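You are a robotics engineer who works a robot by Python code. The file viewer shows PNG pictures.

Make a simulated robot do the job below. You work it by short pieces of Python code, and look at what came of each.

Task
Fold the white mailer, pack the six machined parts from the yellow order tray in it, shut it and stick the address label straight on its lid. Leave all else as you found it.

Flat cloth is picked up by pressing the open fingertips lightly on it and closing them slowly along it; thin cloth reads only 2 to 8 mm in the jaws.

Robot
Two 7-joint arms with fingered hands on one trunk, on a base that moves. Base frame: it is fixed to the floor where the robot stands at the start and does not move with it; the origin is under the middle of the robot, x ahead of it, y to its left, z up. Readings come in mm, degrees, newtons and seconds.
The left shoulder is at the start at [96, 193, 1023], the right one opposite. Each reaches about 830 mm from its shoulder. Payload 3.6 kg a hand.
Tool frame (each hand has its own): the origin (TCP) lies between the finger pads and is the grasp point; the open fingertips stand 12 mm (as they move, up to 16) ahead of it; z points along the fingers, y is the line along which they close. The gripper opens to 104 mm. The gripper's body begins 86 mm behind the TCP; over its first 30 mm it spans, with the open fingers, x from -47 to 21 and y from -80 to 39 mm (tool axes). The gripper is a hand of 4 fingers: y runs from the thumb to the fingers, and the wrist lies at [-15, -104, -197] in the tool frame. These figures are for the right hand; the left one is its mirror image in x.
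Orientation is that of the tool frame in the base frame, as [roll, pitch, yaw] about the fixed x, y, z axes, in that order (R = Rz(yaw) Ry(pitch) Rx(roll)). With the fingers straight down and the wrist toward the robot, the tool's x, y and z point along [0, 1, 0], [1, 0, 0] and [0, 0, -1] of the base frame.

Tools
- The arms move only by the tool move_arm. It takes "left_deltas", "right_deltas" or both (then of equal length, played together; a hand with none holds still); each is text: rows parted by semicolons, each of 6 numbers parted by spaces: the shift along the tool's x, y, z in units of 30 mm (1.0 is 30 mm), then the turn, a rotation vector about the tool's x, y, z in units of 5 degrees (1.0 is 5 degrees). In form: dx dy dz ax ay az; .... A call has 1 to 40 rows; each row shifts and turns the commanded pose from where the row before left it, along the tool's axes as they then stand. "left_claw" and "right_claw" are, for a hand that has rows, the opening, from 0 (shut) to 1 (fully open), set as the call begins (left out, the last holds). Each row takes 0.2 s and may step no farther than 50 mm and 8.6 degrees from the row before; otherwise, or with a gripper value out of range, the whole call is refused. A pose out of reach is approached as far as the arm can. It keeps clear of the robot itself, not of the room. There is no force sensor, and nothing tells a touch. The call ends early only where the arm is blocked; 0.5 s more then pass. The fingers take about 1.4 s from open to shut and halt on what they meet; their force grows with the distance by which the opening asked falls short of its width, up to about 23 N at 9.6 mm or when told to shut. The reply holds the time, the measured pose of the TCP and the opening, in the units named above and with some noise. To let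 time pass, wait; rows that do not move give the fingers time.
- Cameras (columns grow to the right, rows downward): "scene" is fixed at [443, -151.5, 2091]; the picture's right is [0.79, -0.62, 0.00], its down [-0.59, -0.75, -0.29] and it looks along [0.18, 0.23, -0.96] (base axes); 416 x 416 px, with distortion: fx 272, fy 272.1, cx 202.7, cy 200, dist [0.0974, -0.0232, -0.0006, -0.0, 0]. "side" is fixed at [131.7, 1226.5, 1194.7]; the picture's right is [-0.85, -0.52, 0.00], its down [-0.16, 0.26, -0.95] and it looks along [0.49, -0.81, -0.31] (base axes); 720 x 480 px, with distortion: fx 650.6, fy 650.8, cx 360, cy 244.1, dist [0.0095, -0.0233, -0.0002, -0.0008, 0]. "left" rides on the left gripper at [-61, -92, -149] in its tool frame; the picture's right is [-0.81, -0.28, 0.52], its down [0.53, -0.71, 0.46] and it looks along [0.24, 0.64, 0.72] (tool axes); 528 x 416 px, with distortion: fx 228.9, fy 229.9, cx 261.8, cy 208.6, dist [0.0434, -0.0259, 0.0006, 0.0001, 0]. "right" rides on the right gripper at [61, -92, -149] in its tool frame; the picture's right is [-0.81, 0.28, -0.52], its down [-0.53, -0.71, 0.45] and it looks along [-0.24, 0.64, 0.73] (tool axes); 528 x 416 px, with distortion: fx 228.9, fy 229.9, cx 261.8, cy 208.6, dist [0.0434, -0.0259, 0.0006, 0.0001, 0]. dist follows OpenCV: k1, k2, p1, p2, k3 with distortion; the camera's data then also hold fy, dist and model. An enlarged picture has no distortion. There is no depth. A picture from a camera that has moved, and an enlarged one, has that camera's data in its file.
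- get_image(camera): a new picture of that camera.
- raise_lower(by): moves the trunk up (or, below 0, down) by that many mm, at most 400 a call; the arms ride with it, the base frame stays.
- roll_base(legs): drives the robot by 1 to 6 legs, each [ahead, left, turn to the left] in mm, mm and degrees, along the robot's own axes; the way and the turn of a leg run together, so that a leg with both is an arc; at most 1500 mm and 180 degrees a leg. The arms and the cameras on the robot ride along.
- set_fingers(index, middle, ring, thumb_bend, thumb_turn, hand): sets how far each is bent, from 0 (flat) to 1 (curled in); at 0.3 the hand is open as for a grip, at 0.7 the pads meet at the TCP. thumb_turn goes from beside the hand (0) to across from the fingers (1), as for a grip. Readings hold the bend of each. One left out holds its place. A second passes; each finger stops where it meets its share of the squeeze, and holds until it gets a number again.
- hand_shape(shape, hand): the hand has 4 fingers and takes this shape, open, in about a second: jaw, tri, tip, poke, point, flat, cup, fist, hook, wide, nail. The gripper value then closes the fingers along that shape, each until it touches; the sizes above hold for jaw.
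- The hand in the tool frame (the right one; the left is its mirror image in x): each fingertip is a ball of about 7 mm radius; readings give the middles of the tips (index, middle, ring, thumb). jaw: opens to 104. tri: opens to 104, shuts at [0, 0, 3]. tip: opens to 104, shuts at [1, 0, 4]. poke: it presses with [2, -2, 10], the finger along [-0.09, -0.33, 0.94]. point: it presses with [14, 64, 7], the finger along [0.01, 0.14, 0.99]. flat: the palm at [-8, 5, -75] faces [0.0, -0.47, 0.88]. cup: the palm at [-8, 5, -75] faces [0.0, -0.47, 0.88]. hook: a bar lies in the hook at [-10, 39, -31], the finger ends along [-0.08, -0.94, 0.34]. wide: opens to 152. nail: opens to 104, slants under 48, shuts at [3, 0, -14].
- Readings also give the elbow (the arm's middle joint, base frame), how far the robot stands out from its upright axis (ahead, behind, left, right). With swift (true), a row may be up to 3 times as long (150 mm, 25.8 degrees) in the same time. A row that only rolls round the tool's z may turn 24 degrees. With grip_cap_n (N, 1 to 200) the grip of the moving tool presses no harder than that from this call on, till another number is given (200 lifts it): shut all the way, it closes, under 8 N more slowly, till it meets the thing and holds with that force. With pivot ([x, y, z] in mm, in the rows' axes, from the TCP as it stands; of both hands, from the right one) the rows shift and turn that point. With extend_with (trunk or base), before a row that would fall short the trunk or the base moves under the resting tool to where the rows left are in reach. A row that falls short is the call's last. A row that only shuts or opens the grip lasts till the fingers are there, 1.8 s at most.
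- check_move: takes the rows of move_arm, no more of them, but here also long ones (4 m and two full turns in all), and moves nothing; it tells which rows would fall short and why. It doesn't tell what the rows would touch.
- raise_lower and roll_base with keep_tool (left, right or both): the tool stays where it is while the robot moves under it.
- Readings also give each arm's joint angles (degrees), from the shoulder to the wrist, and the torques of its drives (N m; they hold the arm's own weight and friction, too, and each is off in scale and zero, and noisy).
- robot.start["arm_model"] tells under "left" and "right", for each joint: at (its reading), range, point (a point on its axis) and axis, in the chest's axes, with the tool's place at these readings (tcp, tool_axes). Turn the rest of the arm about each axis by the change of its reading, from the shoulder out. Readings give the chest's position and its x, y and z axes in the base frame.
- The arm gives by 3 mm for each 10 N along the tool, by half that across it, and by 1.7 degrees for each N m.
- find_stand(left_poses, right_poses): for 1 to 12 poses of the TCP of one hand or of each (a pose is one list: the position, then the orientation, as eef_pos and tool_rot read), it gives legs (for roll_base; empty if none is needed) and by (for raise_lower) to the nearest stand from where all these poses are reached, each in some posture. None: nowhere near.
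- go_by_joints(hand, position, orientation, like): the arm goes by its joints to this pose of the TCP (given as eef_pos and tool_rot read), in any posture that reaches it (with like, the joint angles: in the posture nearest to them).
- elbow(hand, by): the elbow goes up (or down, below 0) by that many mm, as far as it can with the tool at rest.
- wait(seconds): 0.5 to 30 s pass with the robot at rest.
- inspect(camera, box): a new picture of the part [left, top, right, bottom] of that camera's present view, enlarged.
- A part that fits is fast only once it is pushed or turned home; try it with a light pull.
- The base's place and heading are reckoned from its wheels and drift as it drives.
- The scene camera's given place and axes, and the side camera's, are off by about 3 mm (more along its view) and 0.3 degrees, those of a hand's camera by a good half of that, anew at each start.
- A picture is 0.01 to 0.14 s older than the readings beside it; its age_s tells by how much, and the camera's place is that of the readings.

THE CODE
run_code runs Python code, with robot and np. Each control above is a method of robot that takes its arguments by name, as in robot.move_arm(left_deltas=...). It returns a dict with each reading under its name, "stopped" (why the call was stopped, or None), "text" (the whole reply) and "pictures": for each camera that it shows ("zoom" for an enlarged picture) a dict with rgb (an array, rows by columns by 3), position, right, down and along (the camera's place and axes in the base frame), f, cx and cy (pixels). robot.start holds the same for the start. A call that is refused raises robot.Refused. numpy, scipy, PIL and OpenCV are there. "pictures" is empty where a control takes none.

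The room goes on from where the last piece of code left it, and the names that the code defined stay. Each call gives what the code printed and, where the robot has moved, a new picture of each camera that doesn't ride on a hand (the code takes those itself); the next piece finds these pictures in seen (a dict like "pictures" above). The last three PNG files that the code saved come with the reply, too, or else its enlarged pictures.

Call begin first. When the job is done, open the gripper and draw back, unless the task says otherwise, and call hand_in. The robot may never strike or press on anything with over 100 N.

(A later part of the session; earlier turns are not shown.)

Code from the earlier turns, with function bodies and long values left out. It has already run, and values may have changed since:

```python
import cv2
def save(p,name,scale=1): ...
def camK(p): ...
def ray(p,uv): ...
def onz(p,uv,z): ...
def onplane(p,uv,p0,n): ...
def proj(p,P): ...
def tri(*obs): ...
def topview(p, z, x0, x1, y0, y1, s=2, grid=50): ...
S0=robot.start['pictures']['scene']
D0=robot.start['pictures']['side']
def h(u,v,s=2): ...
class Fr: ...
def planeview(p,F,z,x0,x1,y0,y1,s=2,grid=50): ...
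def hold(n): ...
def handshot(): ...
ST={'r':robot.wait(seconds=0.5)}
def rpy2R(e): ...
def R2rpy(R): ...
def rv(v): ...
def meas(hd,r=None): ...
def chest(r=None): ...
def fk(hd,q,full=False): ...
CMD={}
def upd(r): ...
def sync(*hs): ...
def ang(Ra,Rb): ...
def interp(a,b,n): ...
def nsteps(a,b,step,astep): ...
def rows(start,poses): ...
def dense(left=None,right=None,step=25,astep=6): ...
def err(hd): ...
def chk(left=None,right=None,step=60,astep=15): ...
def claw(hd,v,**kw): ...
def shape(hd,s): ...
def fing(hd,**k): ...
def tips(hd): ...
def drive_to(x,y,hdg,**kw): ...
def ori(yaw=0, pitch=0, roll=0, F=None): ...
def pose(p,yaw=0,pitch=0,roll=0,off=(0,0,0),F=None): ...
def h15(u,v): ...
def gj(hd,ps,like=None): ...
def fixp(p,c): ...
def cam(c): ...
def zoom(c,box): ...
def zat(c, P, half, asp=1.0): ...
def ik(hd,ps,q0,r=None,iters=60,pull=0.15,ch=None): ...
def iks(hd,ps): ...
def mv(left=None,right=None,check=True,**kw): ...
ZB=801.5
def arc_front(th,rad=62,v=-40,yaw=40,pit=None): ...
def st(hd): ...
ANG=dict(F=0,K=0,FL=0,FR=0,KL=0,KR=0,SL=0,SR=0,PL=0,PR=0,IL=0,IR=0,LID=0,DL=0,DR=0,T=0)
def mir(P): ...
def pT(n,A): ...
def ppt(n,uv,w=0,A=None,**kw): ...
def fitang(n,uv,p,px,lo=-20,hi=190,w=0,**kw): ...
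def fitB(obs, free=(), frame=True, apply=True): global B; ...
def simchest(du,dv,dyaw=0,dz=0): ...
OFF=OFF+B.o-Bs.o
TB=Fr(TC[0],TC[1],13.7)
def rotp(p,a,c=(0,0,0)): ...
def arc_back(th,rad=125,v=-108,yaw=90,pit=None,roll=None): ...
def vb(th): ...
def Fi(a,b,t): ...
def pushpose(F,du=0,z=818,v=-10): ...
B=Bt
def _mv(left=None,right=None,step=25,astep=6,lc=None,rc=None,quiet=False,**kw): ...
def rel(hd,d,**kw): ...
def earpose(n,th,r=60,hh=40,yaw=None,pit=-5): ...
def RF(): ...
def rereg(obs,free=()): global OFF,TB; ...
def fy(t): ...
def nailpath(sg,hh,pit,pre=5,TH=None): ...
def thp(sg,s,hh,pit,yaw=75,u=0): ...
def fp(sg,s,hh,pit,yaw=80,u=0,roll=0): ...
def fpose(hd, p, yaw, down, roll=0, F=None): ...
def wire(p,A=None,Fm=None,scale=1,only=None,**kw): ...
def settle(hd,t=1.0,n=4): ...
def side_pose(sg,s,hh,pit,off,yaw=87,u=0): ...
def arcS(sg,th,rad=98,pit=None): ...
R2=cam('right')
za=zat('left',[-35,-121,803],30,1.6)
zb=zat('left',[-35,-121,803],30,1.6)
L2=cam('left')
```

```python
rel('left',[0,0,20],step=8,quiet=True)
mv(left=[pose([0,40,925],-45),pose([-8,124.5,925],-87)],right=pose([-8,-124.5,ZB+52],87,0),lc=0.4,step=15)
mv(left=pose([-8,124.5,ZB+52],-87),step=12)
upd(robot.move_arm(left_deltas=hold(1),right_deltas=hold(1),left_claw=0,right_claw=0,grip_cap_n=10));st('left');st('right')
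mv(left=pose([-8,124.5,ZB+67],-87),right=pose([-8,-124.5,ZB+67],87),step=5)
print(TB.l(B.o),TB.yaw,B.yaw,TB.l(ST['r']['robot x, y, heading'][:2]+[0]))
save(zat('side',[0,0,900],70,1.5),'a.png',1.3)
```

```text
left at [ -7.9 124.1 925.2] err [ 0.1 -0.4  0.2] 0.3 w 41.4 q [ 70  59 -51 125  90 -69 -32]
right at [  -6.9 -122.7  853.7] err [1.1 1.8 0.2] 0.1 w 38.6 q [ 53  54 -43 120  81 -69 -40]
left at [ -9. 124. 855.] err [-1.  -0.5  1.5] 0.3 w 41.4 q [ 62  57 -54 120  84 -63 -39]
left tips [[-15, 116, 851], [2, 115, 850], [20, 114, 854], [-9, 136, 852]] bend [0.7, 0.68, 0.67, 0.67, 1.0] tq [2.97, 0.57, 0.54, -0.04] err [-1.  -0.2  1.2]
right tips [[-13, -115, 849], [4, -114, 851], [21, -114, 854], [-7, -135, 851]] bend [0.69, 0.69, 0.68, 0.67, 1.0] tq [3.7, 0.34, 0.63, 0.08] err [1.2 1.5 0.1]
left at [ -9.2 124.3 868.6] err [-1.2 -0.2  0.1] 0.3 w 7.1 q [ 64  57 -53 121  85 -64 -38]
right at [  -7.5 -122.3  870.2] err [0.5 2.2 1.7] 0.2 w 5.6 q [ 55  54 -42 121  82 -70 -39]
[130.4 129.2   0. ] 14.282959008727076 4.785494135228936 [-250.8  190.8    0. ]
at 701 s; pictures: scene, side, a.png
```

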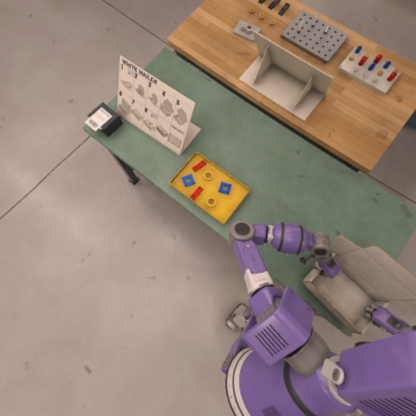

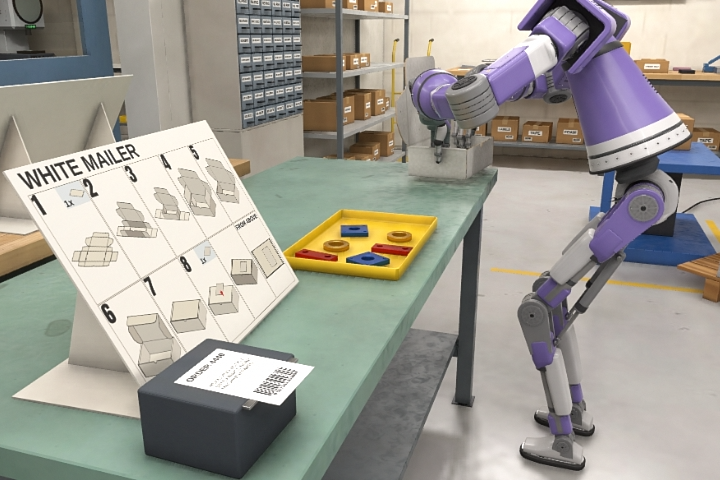

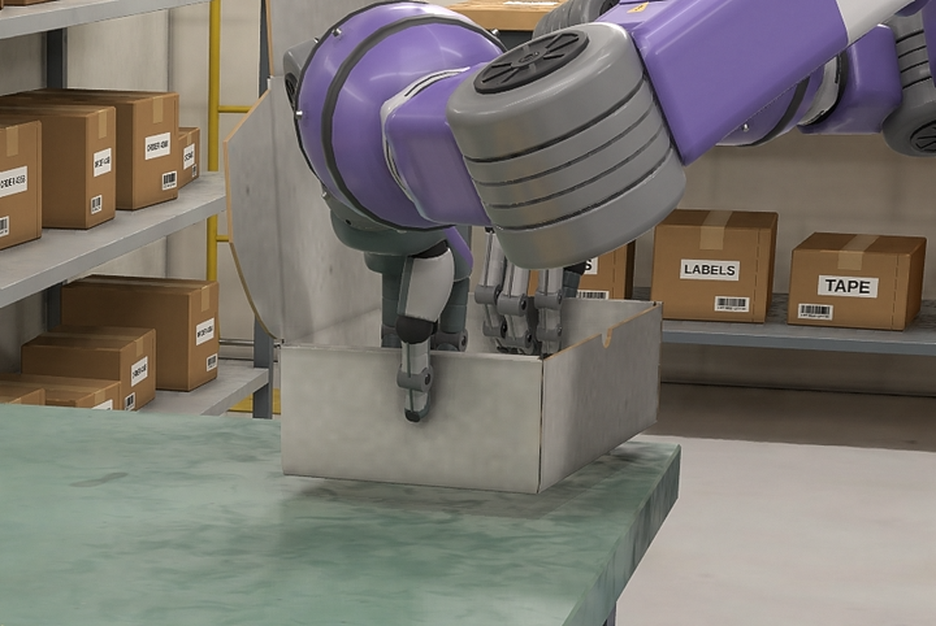

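```python
F0=RF();bo=F0.l(B.o);by=B.yaw-F0.yaw
p=TB.w([-258,470,0]);drive_to(p[0],p[1],13.5)
F1=RF();B=Fr(*F1.w(bo)[:2],F1.yaw+by);print(TB.l(B.o),B.yaw,B.l(meas('left')[0]),B.l(meas('right')[0]))
def both(d,**kw): return mv(left=(CMD['left'][0]+B.R@np.array(d,float),CMD['left'][1]),right=(CMD['right'][0]+B.R@np.array(d,float),CMD['right'][1]),**kw)
both([0,0,-15.5],step=4);st('left');st('right')
upd(robot.move_arm(left_deltas=hold(1),right_deltas=hold(1),left_claw=0.4,right_claw=0.4,grip_cap_n=200))
both([0,0,80],step=15)
mv(left=pose([-20,190,980],-55),right=pose([-20,-190,980],55))
L=cam('left');R=cam('right');save(np.hstack([wire(L,scale=1.5),wire(R,scale=1.5)]),'a.png')
```

```text
[437.2, -302.3, 14.0]
[130.5 475.2   0. ] 13.885494135228935 [-10.6 118.7 868.6] [ -11.5 -130.   869.2]
left at [-12.2 118.2 854.5] err [-1.6 -0.4  1.4] 0.2 w 5.5 q [ 62  57 -54 120  84 -63 -39]
right at [ -11.4 -129.   852.3] err [ 0.1  1.  -1.4] 0.1 w 6.0 q [ 53  54 -43 120  81 -69 -40]
left tips [[-18, 109, 851], [-1, 110, 850], [17, 108, 854], [-12, 130, 852]] bend [0.69, 0.68, 0.68, 0.68, 1.0] tq [2.92, 0.38, 0.61, -0.04] err [-1.6 -0.4  1.4]
right tips [[-17, -121, 848], [1, -120, 849], [17, -122, 853], [-12, -141, 849]] bend [0.7, 0.69, 0.69, 0.67, 1.0] tq [4.06, 0.35, 0.63, 0.16] err [ 0.1  1.  -1.4]
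left at [-11.  119.4 932.8] err [-0.4  0.7 -0.3] 0.3 w 39.8 q [ 70  58 -49 125  90 -71 -32]
right at [ -12.7 -128.7  933.1] err [-1.1  1.3 -0.6] 0.2 w 39.6 q [ 62  55 -38 126  88 -77 -32]
left at [-21.8 189.7 979.8] err [-1.8 -0.3 -0.2] 0.0 w 39.8 q [ 64  82 -40 138  86 -56  -3]
right at [ -20.1 -188.6  980. ] err [-0.1  1.4  0. ] 0.1 w 39.6 q [ 52  76 -26 138  83 -63  -1]
at 710 s; pictures: scene, side, a.png
```

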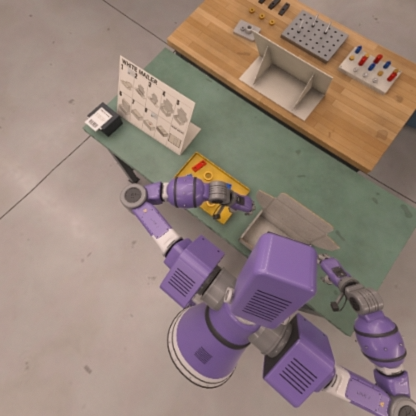

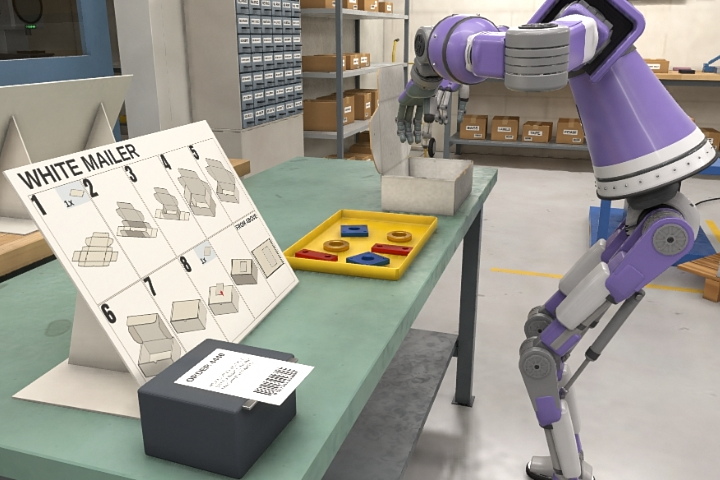

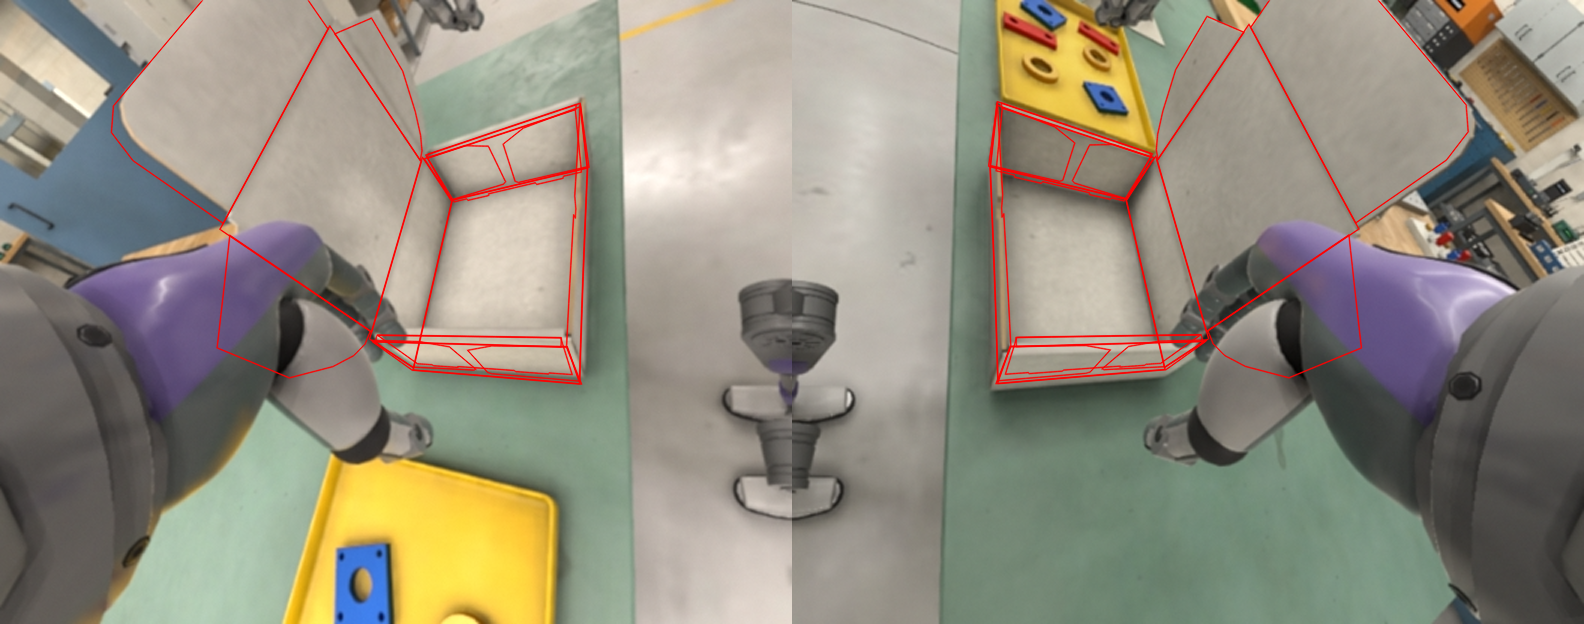

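```python
B=Fr(*B.w([-2,-5.5,0])[:2],B.yaw);ANG.update(F=89,K=88,LID=-1)
mv(left=pose([-10,480,990],-25),lc=1)
shape('left','tri');claw('left',0.7);settle('left',0.5,2)
L=cam('left');save(L,'a.png',1.5)
z1s=fixp(z_tray,'scene') if 'z_tray' in globals() else None
S0f=fixp(S0,'scene')
save(np.hstack([planeview(L,B,816,-140,150,180,580,s=2),planeview(S0f,B,816,-140,150,180,580,s=2)]),'b.png')
```

```text
left at [-11.3 480.  989.7] err [-1.3  0.  -0.3] 0.2 w 98.0 q [ 70 111 -61 106 127 -41 -43]
left width 74.4 [0.42, 0.42, 0.95, 0.41, 0.99]
left [0.42, 0.42, 0.95, 0.41, 0.99] [[-9.4, 42.9, 4.2], [8.6, 42.7, 3.4], [25.1, -6.6, -55.3], [-0.1, -45.1, 3.6]]
at 717 s; pictures: scene, side, a.png, b.png
```

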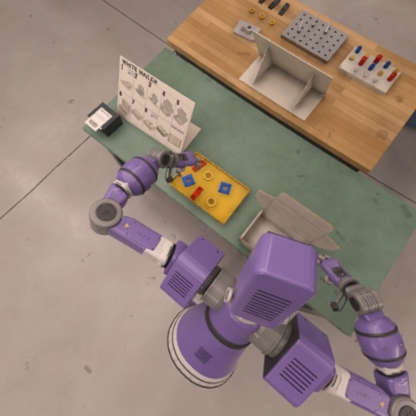

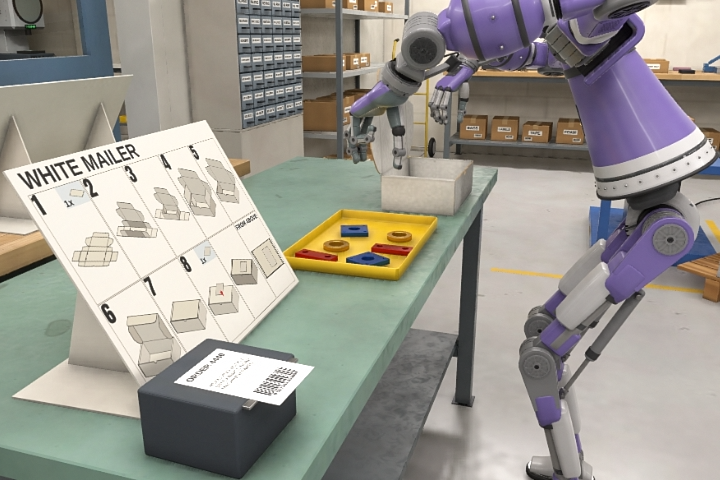

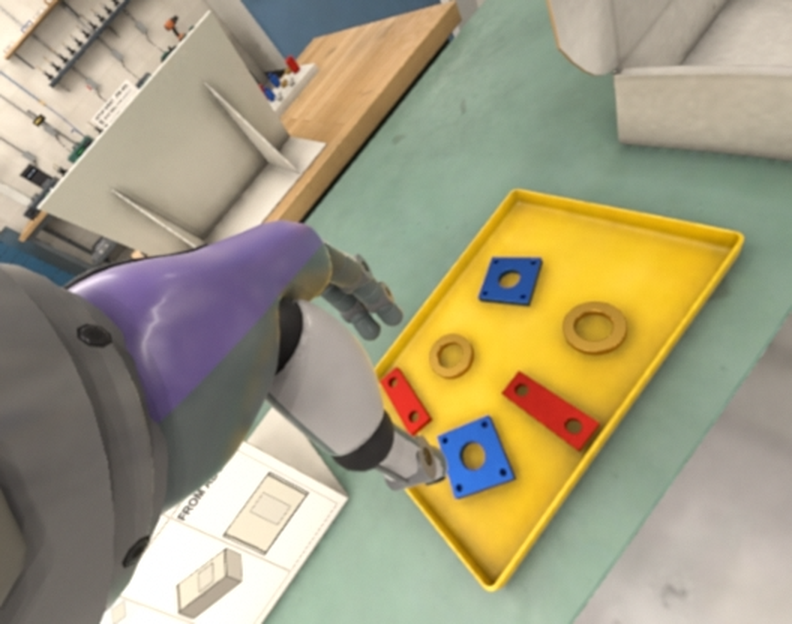

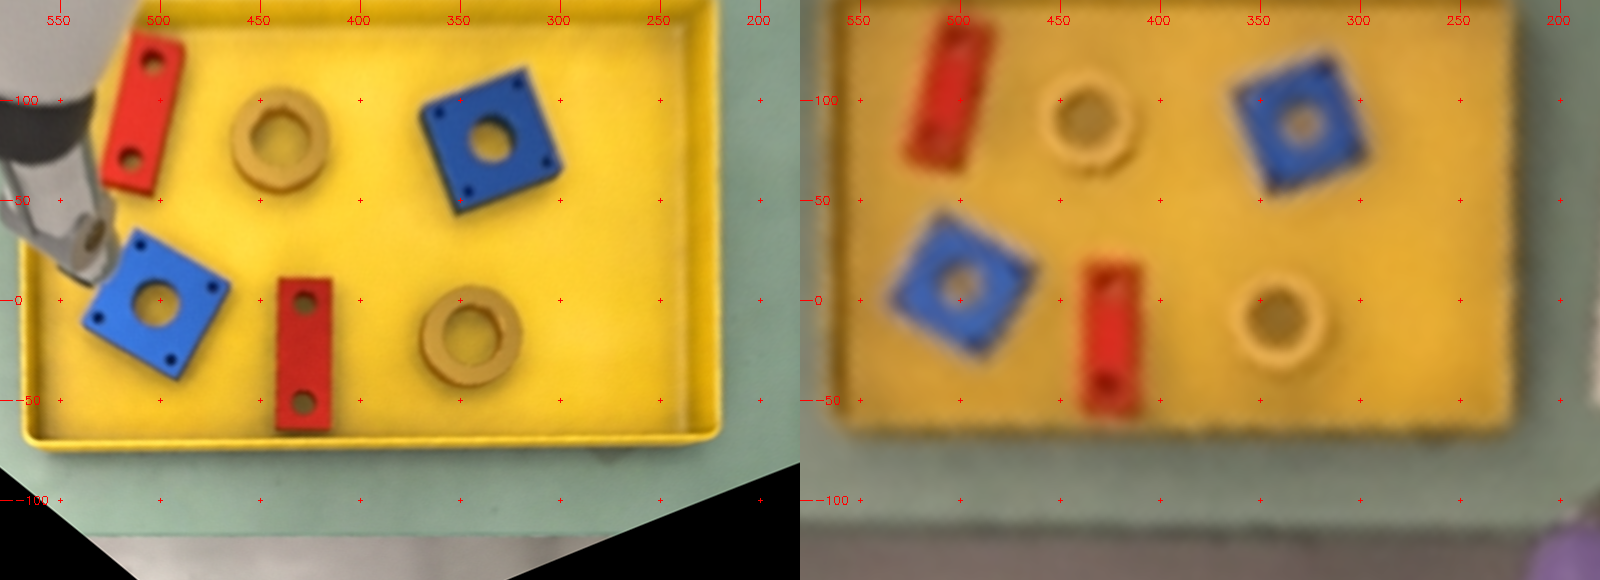

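```python
OFF=OFF+B.R@np.array([-8,4,0]);S0f=fixp(S0,'scene');D0f=fixp(D0,'side')
print('card top right',B.l(tri((S0f,(195,103)),(D0f,(205,121)))[0]),'bottom right',B.l(tri((S0f,(180,155)),(D0f,(298,281)))[0]),'top left',B.l(tri((S0f,(120,56)),(D0f,(4,172)))[0]))
PARTS={'redA':(-27,428,-90,27),'redB':(93,508,78,27),'blueA':(80,334,20,55),'blueB':(-2,502,-30,55),'ringA':(-18,344,-30,50),'ringB':(80,440,-20,50)}
for k,(u,v,y,w) in PARTS.items(): print(k);iks('left',pose([u,v,815],y))
for p in [([0,-22,815],-90),([15,-70,815],0),([15,68,815],0),([15,-70,930],0)]: print(p);iks('left',pose(*p))
print(ST['r']['left_joint angles'])
```

```text
card top right [ 229.1  631.3 1065.4] bottom right [ 81.9 623.8 808. ] top left [ 209.  1049.1 1066.6]
redA
   [  26   69  -10   82  107  -83 -100] margin 32 elbow [-290.  485. 1079.]
   [116  14 126  82  82  91  -3] margin 21 elbow [ -23.  295. 1178.]
   [ -48  102   32   82  146  -60 -118] margin 18 elbow [-234.  497. 1195.]
redB
   [ 50   8  32  89 -31 -85  39] margin 30 elbow [-171.  253.  925.]
   [ 55  63 -41  89  29 -86  99] margin 29 elbow [-222.  464. 1066.]
   [  86   69  -84   89 -138   77  -69] margin 26 elbow [-200.  477. 1129.]
   [-48 123  27  89  60 -57 128] margin 18 elbow [-139.  450. 1222.]
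   [114  -8 123  89  97  20 172] margin 0 elbow [  -8.  175. 1171.]
blueA
   [ 28  52 -16 116  22 -73  53] margin 28 elbow [-284.  437. 1000.]
   [ 42  66 -39 116  25 -66  69] margin 28 elbow [-258.  473. 1065.]
   [-47 119  28 116  24 -48 112] margin 19 elbow [-158.  463. 1220.]
   [  64   72  -67  116 -154   61 -100] margin 10 elbow [-236.  484. 1108.]
blueB
   [  5  56  26  87  87 -65 -54] margin 50 elbow [-353.  460. 1030.]
   [ 57  93 -71  87 144 -29 -76] margin 20 elbow [-306.  508. 1190.]
   [119  25 129  87 107  80  32] margin 18 elbow [ -45.  346. 1195.]
ringA
   [ -7  57  17 119  68 -52 -19] margin 25 elbow [-384.  462. 1043.]
   [ 25  94 -42 119  62 -14  12] margin 25 elbow [-298.  508. 1200.]
   [  -2  101  -19  119 -138    8 -144] margin 25 elbow [-272.  504. 1226.]
   [126   5 138 119 121  77  16] margin 9 elbow [ -12.  241. 1231.]
ringB
   [ 22  61   0  91  76 -52 -24] margin 53 elbow [-300.  469. 1043.]
   [ 27  74 -18  91  86 -39 -21] margin 53 elbow [-289.  492. 1099.]
   [118   8 127  91 122  74  47] margin 20 elbow [ -13.  259. 1187.]
([0, -22, 815], -90)
   [ 69  32 -68 109  68 -62 -26] margin 35 elbow [-120.  338. 1001.]
([15, -70, 815], 0)
   [ 107    5 -118  112 -144   85  -58] margin 20 elbow [ -12.  196. 1134.]
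   [ 39   0 -54 112 -19 -97  49] margin 18 elbow [-229.  170.  896.]
([15, 68, 815], 0)
   [ 40  28 -50 128  -1 -93  55] margin 16 elbow [-229.  320.  922.]
   [ 31  18 -38 128  -7 -92  41] margin 16 elbow [-272.  276.  896.]
   [  93   37 -107  128 -161   85  -78] margin 3 elbow [ -79.  363. 1085.]
([15, -70, 930], 0)
   [ 124    7 -110  121 -126   87  -59] margin 23 elbow [  -8.  204. 1229.]
   [ 103   11  -93  121   41 -103  106] margin 12 elbow [ -16.  225. 1126.]
   [  43  -13  -47  121  -26 -114   32] margin 1 elbow [-211.  102.  917.]
[70.3, 111.4, -61.3, 106.1, 126.6, -41.2, -42.8]
at 717 s; pictures: none, as the robot has not moved
```

```python
gj('left',pose([40,380,940],-55),like=[45,60,-35,105,80,-60,-40])
def pick(u,v,yaw,w,z=815,look=False):
    mv(left=pose([u,v,880],yaw),lc=(w+16)/104,quiet=True)
    mv(left=[pose([u,v,835],yaw)],step=15,quiet=True)
    if look: return
    mv(left=[pose([u,v,z],yaw)],step=6);st('left')
    claw('left',0,grip_cap_n=15);settle('left',0.5,2)
    mv(left=pose([u,v,z+20],yaw),step=6,quiet=True);mv(left=pose([u,v,935],yaw),step=20)
pick(80,334,-70,55,look=True);L1=cam('left')
mv(left=[pose([80,334,815],-70)],step=6);st('left');L2=cam('left')
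claw('left',0,grip_cap_n=15);settle('left',0.5,2)
mv(left=pose([80,334,835],-70),step=6);L3=cam('left')
save(np.hstack([p['rgb'][130:400,150:450] for p in (L1,L2,L3)]),'a.png',1.8)
```

```text
left [ 39.7 379.6 940.2] [ 40.  90. -24. 102. 117. -55. -54.] elbow [-291.7  507.9 1185. ]
left at [ 79.4 333.7 815.2] err [-0.6 -0.3  0.2] 0.5 w 73.0 q [ 50  60 -30  84  98 -69 -69]
left tips [[85, 290, 811], [102, 296, 811], [101, 349, 870], [64, 376, 811]] bend [0.43, 0.43, 0.95, 0.42, 0.99] tq [2.26, 0.53, 0.23, -0.1] err [-0.6 -0.3  0.2]
left width 57.4 [0.5, 0.5, 0.95, 0.46, 0.99]
left [0.52, 0.53, 0.99, 0.49, 1.0] [[-7.9, 30.0, 3.6], [9.1, 30.0, 3.8], [25.4, -7.8, -60.9], [0.6, -36.7, 3.3]]
left at [ 81.6 333.  835.3] err [ 1.6 -1.   0.3] 0.4 w 49.5 q [ 51  61 -30  86  98 -70 -67]
at 725 s; pictures: scene, side, a.png
```

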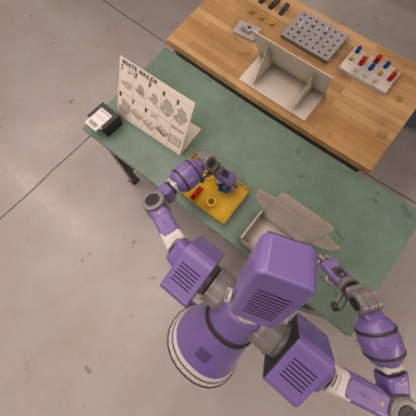

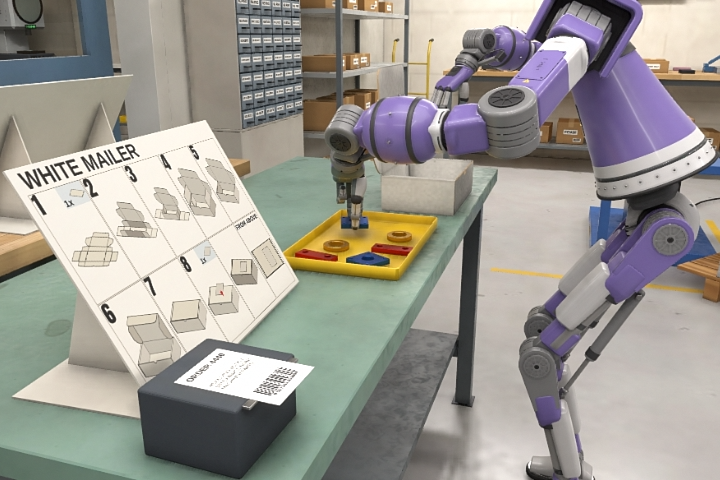

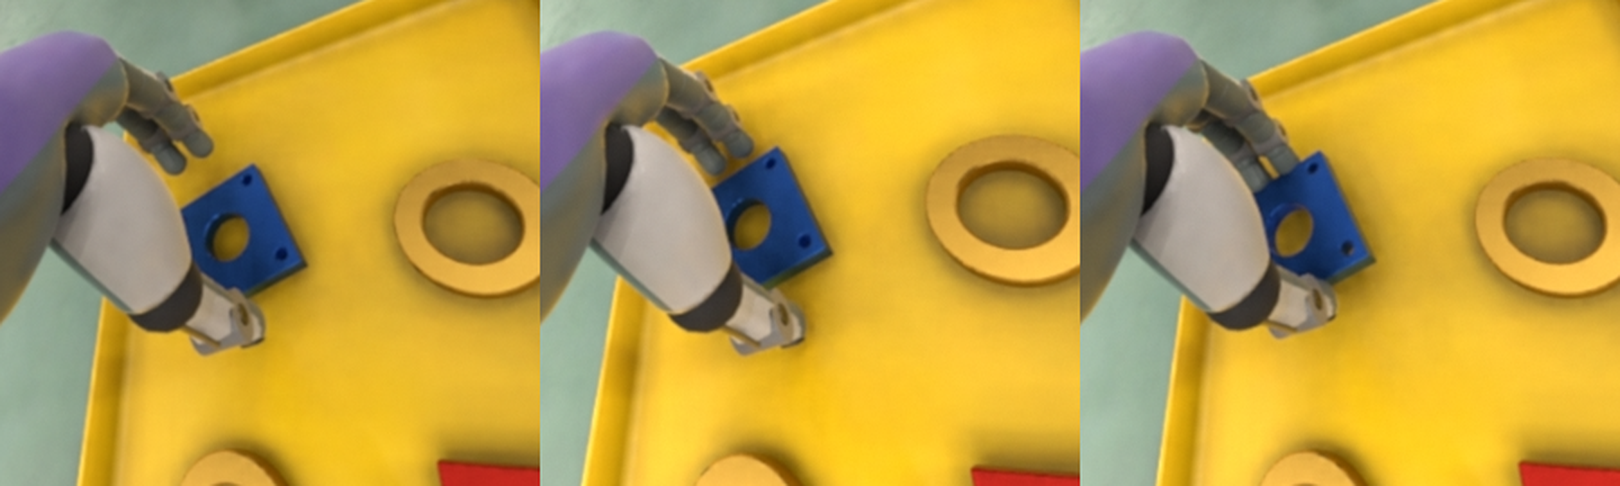

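```python
def place(u,v,w,z=816,yaw=-80):
    mv(left=[pose([0,230,935],-75),pose([u-8,v,935],yaw),pose([u,v,880],yaw),pose([u,v,z+12],yaw)],step=20,quiet=True)
    w0=ST['r']['left_grip_width']
    mv(left=pose([u,v,z],yaw),step=4);st('left')
    claw('left',(w+9)/104);settle('left',0.5,2)
    mv(left=[pose([u,v,z+25],yaw),pose([u-5,v,935],yaw)],step=15,quiet=True)
mv(right=pose([-30,-290,980],60))
mv(left=pose([80,334,935],-70),step=20);print(ST['r']['left_grip_width'])
place(28,-52,55)
R=cam('right');L=cam('left');save(np.hstack([wire(L,scale=1.4),wire(R,scale=1.4)]),'a.png')
```

```text
right at [ -29.5 -289.2  979.8] err [ 0.5  0.8 -0.2] 0.4 w 39.7 q [ 49 105 -36 127 121 -42 -46]
left at [ 80.8 334.2 935.6] err [0.8 0.2 0.6] 0.4 w 49.5 q [ 60  68 -28  93 103 -78 -58]
49.5
left at [ 28.4 -51.  815.7] err [ 0.4  1.  -0.3] 0.3 w 49.2 q [ 64  24 -59 105  57 -68 -19]
left tips [[26, -82, 812], [42, -79, 812], [52, -42, 881], [23, -15, 812]] bend [0.52, 0.53, 1.0, 0.49, 1.0] tq [4.36, 0.24, 0.75, -0.1] err [ 0.4  1.  -0.3]
left width 64.5 [0.45, 0.45, 0.96, 0.45, 1.0]
left [0.45, 0.45, 0.95, 0.45, 1.0] [[-9.3, 39.2, 3.9], [7.8, 38.8, 4.2], [25.6, -6.2, -55.6], [0.1, -39.9, 3.4]]
at 740 s; pictures: scene, side, a.png
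```

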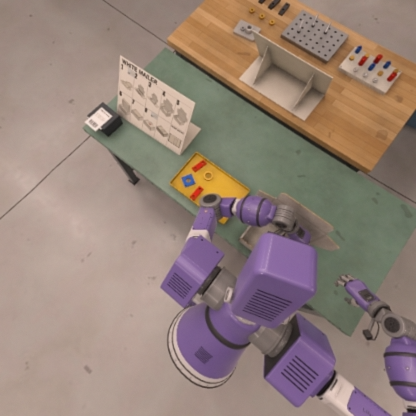

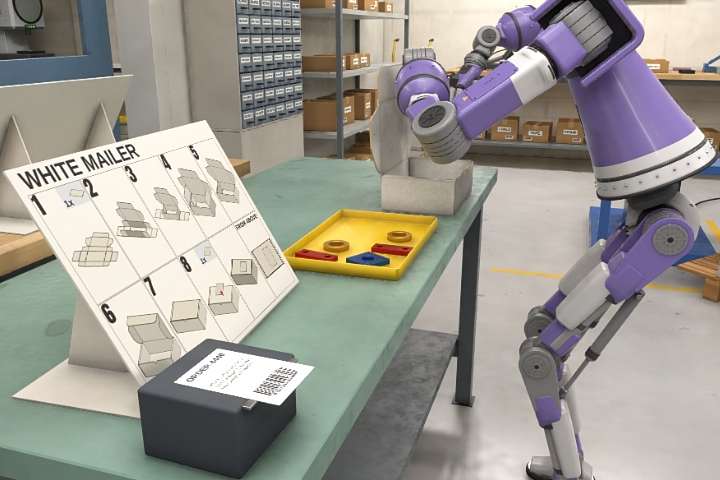

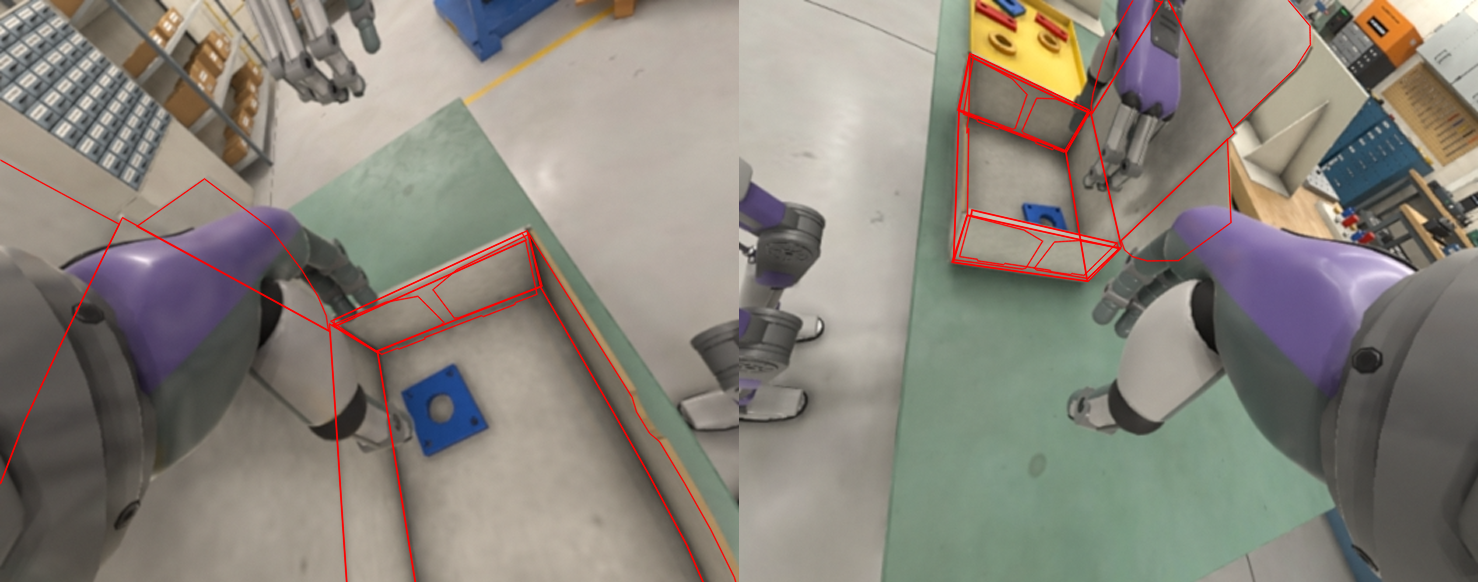

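```python
def fetch(u,v,yaw,w):
    mv(left=[pose([0,230,935],-75),pose([u,v,930],yaw)],step=30,quiet=True)
    pick(u,v,yaw,w)
    wd=ST['r']['left_grip_width'];print('held',wd)
    if abs(wd-w)>10: raise RuntimeError('grasp')
fetch(-18,344,-75,50);La=cam('left')
place(-38,-52,50);Lb=cam('left')
fetch(80,440,-60,50);Lc=cam('left')
place(-38,45,50);Ld=cam('left')
save(np.vstack([np.hstack([La['rgb'],Lb['rgb']]),np.hstack([Lc['rgb'],Ld['rgb']])]),'a.png',1.2)
```

```text
left at [-18.4 344.7 815.3] err [-0.4  0.7  0.3] 0.2 w 65.7 q [ 31  81 -31 101 115 -52 -78]
left tips [[-17, 305, 811], [0, 308, 812], [4, 358, 871], [-29, 384, 813]] bend [0.45, 0.45, 0.95, 0.44, 1.0] tq [0.88, 0.42, 0.16, -0.1] err [-0.4  0.7  0.3]
left width 51.7 [0.52, 0.52, 0.95, 0.48, 1.0]
left [0.56, 0.55, 0.98, 0.55, 1.0] [[-9.6, 24.7, 4.1], [9.1, 25.9, 3.7], [25.6, -6.9, -60.7], [0.4, -32.2, 3.1]]
left at [-19.2 344.5 936.1] err [-1.2  0.5  1.1] 0.3 w 40.0 q [ 35  98 -27 111 129 -55 -75]
held 40.0
left at [-36.8 -51.2 816.2] err [1.2 0.8 0.2] 0.0 w 39.6 q [ 57  27 -62 117  48 -69 -11]
left tips [[-41, -76, 812], [-24, -76, 813], [-12, -42, 882], [-42, -19, 813]] bend [0.56, 0.55, 1.0, 0.55, 1.0] tq [4.98, 0.19, 0.8, -0.07] err [1.2 0.8 0.2]
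left width 60.4 [0.47, 0.47, 0.96, 0.46, 1.0]
left [0.47, 0.47, 0.95, 0.46, 1.0] [[-7.5, 36.3, 3.2], [9.3, 36.8, 3.7], [24.7, -7.0, -56.1], [0.3, -38.5, 2.9]]
left at [ 78.6 438.6 816.6] err [-1.4 -1.4  1.6] 0.5 w 67.1 q [ 48  63 -24  69 103 -71 -78]
left tips [[91, 401, 813], [106, 409, 812], [96, 457, 873], [58, 474, 813]] bend [0.44, 0.45, 0.95, 0.44, 1.0] tq [2.11, 0.5, 0.08, -0.07] err [-1.4 -1.4  1.6]
left width 53.6 [0.5, 0.51, 0.95, 0.49, 1.0]
left [0.55, 0.54, 0.97, 0.53, 1.0] [[-9.3, 25.7, 4.0], [8.8, 28.2, 4.6], [25.2, -6.8, -58.9], [-0.1, -30.4, 2.7]]
left at [ 80.1 439.  935.1] err [ 0.1 -1.   0.1] 0.5 w 5.2 q [ 54  72 -20  79 106 -80 -65]
held 5.2
Traceback (most recent call last):
  File "code92", line 9, in <module>
    fetch(80,440,-60,50);Lc=cam('left')
    ~~~~~^^^^^^^^^^^^^^^
  File "code92", line 6, in fetch
    if abs(wd-w)>10: raise RuntimeError('grasp')
                     ^^^^^^^^^^^^^^^^^^^^^^^^^^^
RuntimeError: grasp
at 775 s; pictures: scene, side
```

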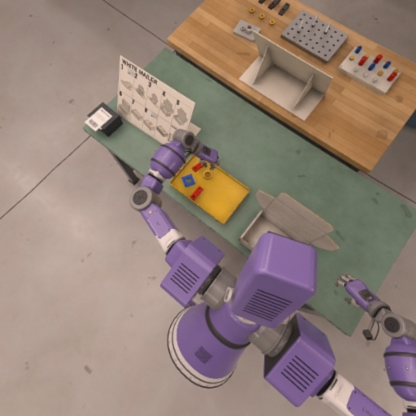

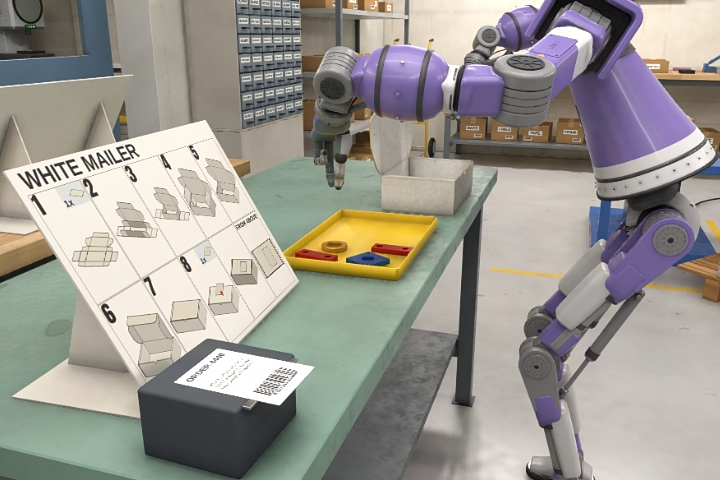

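```python
mv(left=pose([10,500,960],-30),lc=0.7,step=25)
L=cam('left');save(np.hstack([planeview(L,B,814,-140,150,330,580,s=2.5),cv2.resize(Lb['rgb'],(920,725))]),'b.png')
save(zoom('side',[290,220,420,280]),'a.png',1.6)
```

```text
left at [  8.8 500.8 960.1] err [-1.2  0.8  0.1] 0.3 w 72.9 q [ 42 110 -45  96 147 -38 -65]
at 776 s; pictures: scene, side, b.png, a.png
```

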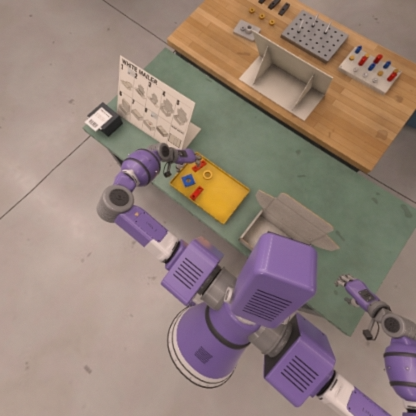

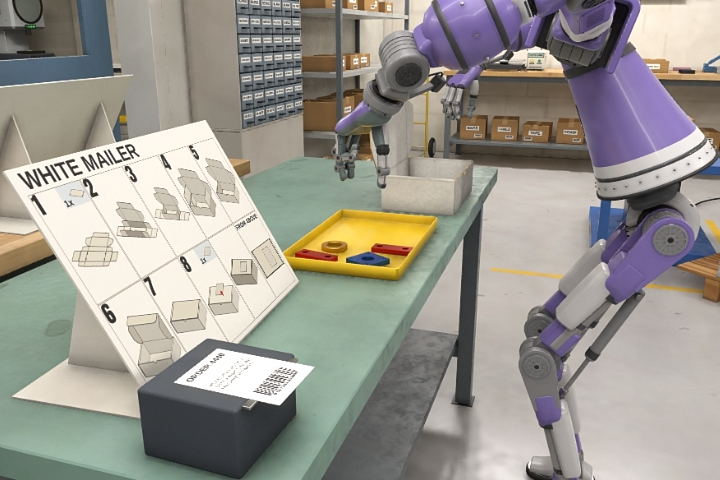

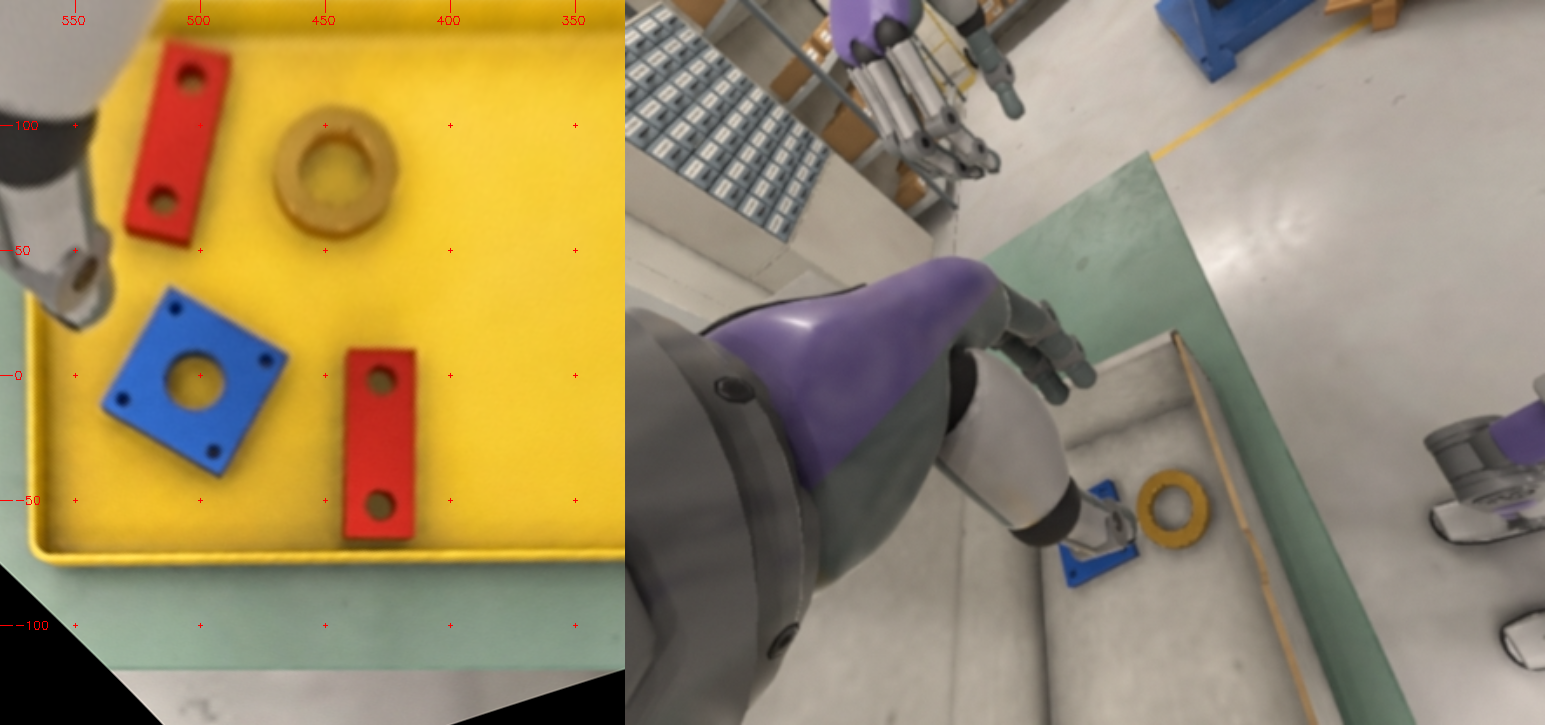

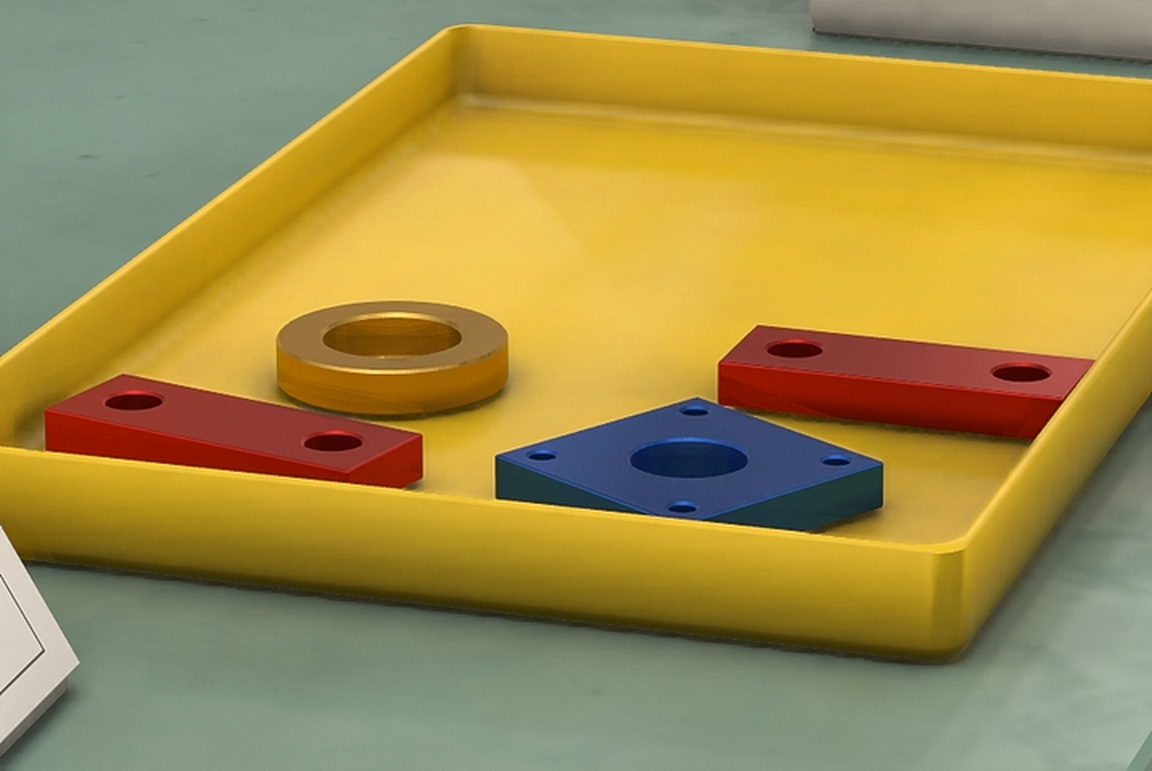

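```python
def pick(u,v,yaw,w,z=812.5,cap=9):
    mv(left=pose([u,v,880],yaw),lc=(w+16)/104,quiet=True)
    mv(left=[pose([u,v,830],yaw)],step=15,quiet=True)
    mv(left=[pose([u,v,z],yaw)],step=5);st('left')
    claw('left',0,grip_cap_n=cap);settle('left',0.5,3);st('left')
    mv(left=pose([u,v,z+8],yaw),step=3,quiet=True);upd(robot.wait(seconds=1));w1=ST['r']['left_grip_width'];print('after 8mm',w1)
    if abs(w1-w)>9: raise RuntimeError('grasp')
    mv(left=pose([u,v,935],yaw),step=15);print('held',ST['r']['left_grip_width'])
mv(left=pose([81,446,930],-60),quiet=True)
pick(81,446,-60,50)
L=cam('left');save(L['rgb'][130:400,150:450],'a.png',2)
```

```text
left at [ 81.5 447.  815.4] err [0.5 1.  2.9] 0.3 w 65.3 q [ 49  61 -22  66 101 -73 -79]
left tips [[93, 408, 811], [109, 416, 813], [100, 465, 871], [61, 483, 811]] bend [0.45, 0.45, 0.95, 0.45, 0.99] tq [1.38, -0.05, 0.27, -0.16] err [0.5 1.  2.9]
left width 55.8 [0.5, 0.49, 0.95, 0.48, 1.0]
left [0.56, 0.55, 0.98, 0.54, 1.0] [[-9.0, 25.9, 4.0], [9.2, 28.1, 2.9], [25.4, -7.0, -60.1], [-0.8, -32.0, 2.8]]
left tips [[85, 420, 811], [102, 428, 812], [98, 466, 875], [63, 475, 812]] bend [0.56, 0.55, 0.98, 0.54, 1.0] tq [1.69, 0.01, 0.1, -0.16] err [-1.   1.2  2.5]
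after 8mm 43.4
left at [ 81.1 448.  934.7] err [ 0.1  2.  -0.3] 0.2 w 43.0 q [ 54  70 -19  77 104 -81 -67]
held 43.0
at 787 s; pictures: scene, side, a.png
```

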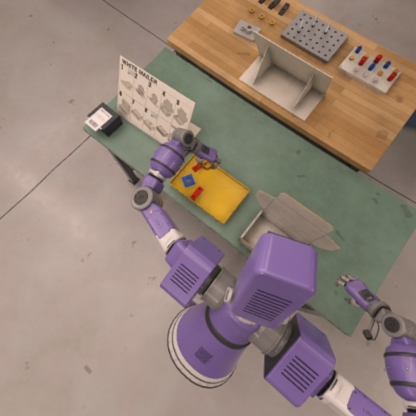

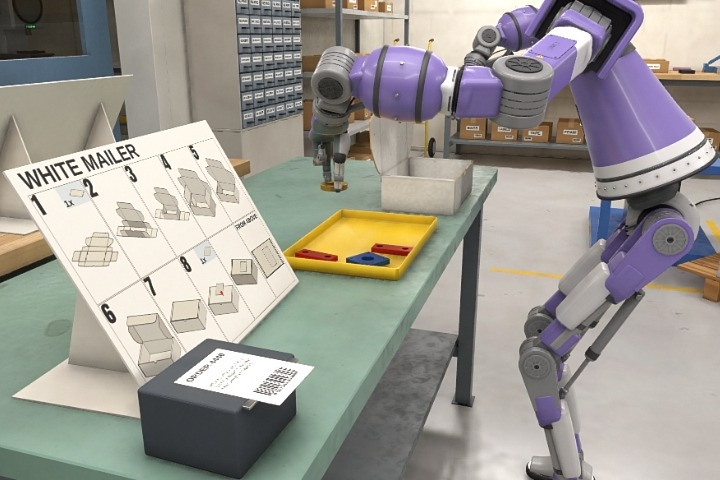

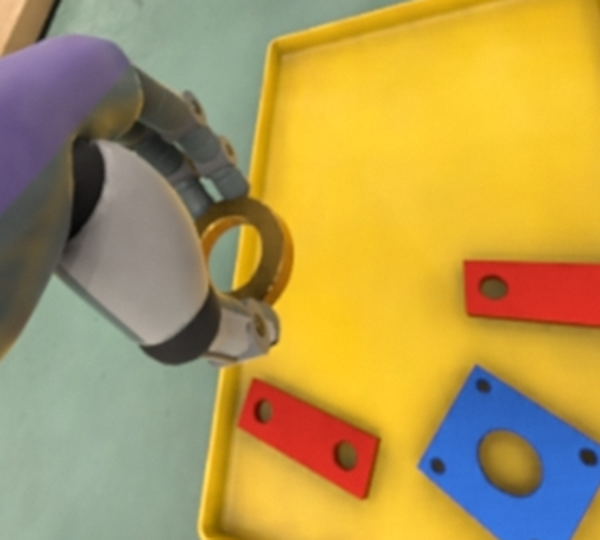

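```python
place(-38,42,50,z=814);La=cam('left')
def fetch(u,v,yaw,w):
    mv(left=[pose([0,230,935],-75),pose([u,v,930],yaw)],step=30,quiet=True)
    pick(u,v,yaw,w,z=813)
fetch(-2,502,-30,55);Lb=cam('left')
if abs(ST['r']['left_grip_width']-55)<10: place(28,42,55,z=814)
Lc=cam('left')
save(np.hstack([La['rgb'],Lb['rgb'],Lc['rgb']]),'a.png')
```

```text
left at [-35.7  41.4 813.7] err [ 2.3 -0.6 -0.3] 0.4 w 42.7 q [ 50  41 -50 124  58 -67 -21]
left tips [[-42, 14, 809], [-22, 15, 810], [-12, 50, 879], [-41, 73, 811]] bend [0.56, 0.54, 1.0, 0.54, 1.0] tq [4.37, 0.27, 0.55, -0.03] err [ 2.3 -0.6 -0.3]
left width 61.2 [0.46, 0.46, 0.96, 0.47, 1.0]
left [0.48, 0.48, 0.95, 0.49, 1.0] [[-9.1, 36.2, 3.1], [9.0, 34.9, 3.3], [24.9, -7.3, -54.9], [-0.9, -38.7, 3.1]]
left at [ -1.3 501.8 814.5] err [ 0.7 -0.2  1.5] 0.3 w 69.0 q [ 46  93 -60  87 147 -29 -78]
left tips [[30, 473, 810], [39, 489, 812], [5, 527, 869], [-39, 523, 812]] bend [0.43, 0.43, 0.95, 0.44, 0.99] tq [-0.82, 0.1, 0.21, -0.14] err [ 0.7 -0.2  1.5]
left width 59.5 [0.48, 0.47, 0.95, 0.48, 1.0]
left [0.5, 0.5, 1.0, 0.5, 1.0] [[-8.4, 32.5, 3.3], [7.6, 33.1, 2.5], [25.0, -7.5, -62.7], [0.1, -33.7, 2.8]]
left tips [[23, 479, 812], [31, 493, 813], [4, 528, 878], [-31, 520, 813]] bend [0.5, 0.5, 1.0, 0.5, 1.0] tq [-0.43, -0.03, 0.0, -0.09] err [0.5 0.8 2.5]
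after 8mm 51.2
left at [ -3.6 501.2 933.4] err [-1.6 -0.8 -1.6] 0.2 w 51.2 q [ 49 108 -53  96 144 -36 -66]
held 51.2
left at [ 28.5  41.1 814.6] err [ 0.5 -0.9  0.6] 0.2 w 50.2 q [ 58  37 -51 110  65 -67 -29]
left tips [[26, 9, 811], [43, 11, 812], [53, 51, 880], [23, 74, 812]] bend [0.5, 0.51, 1.0, 0.5, 1.0] tq [3.27, 0.27, 0.46, -0.14] err [ 0.5 -0.9  0.6]
left width 63.8 [0.44, 0.46, 0.95, 0.46, 0.99]
left [0.45, 0.45, 0.95, 0.44, 0.99] [[-9.4, 39.1, 3.7], [8.7, 38.9, 4.4], [24.8, -7.5, -55.8], [-0.1, -39.9, 2.5]]
at 824 s; pictures: scene, side, a.png
```

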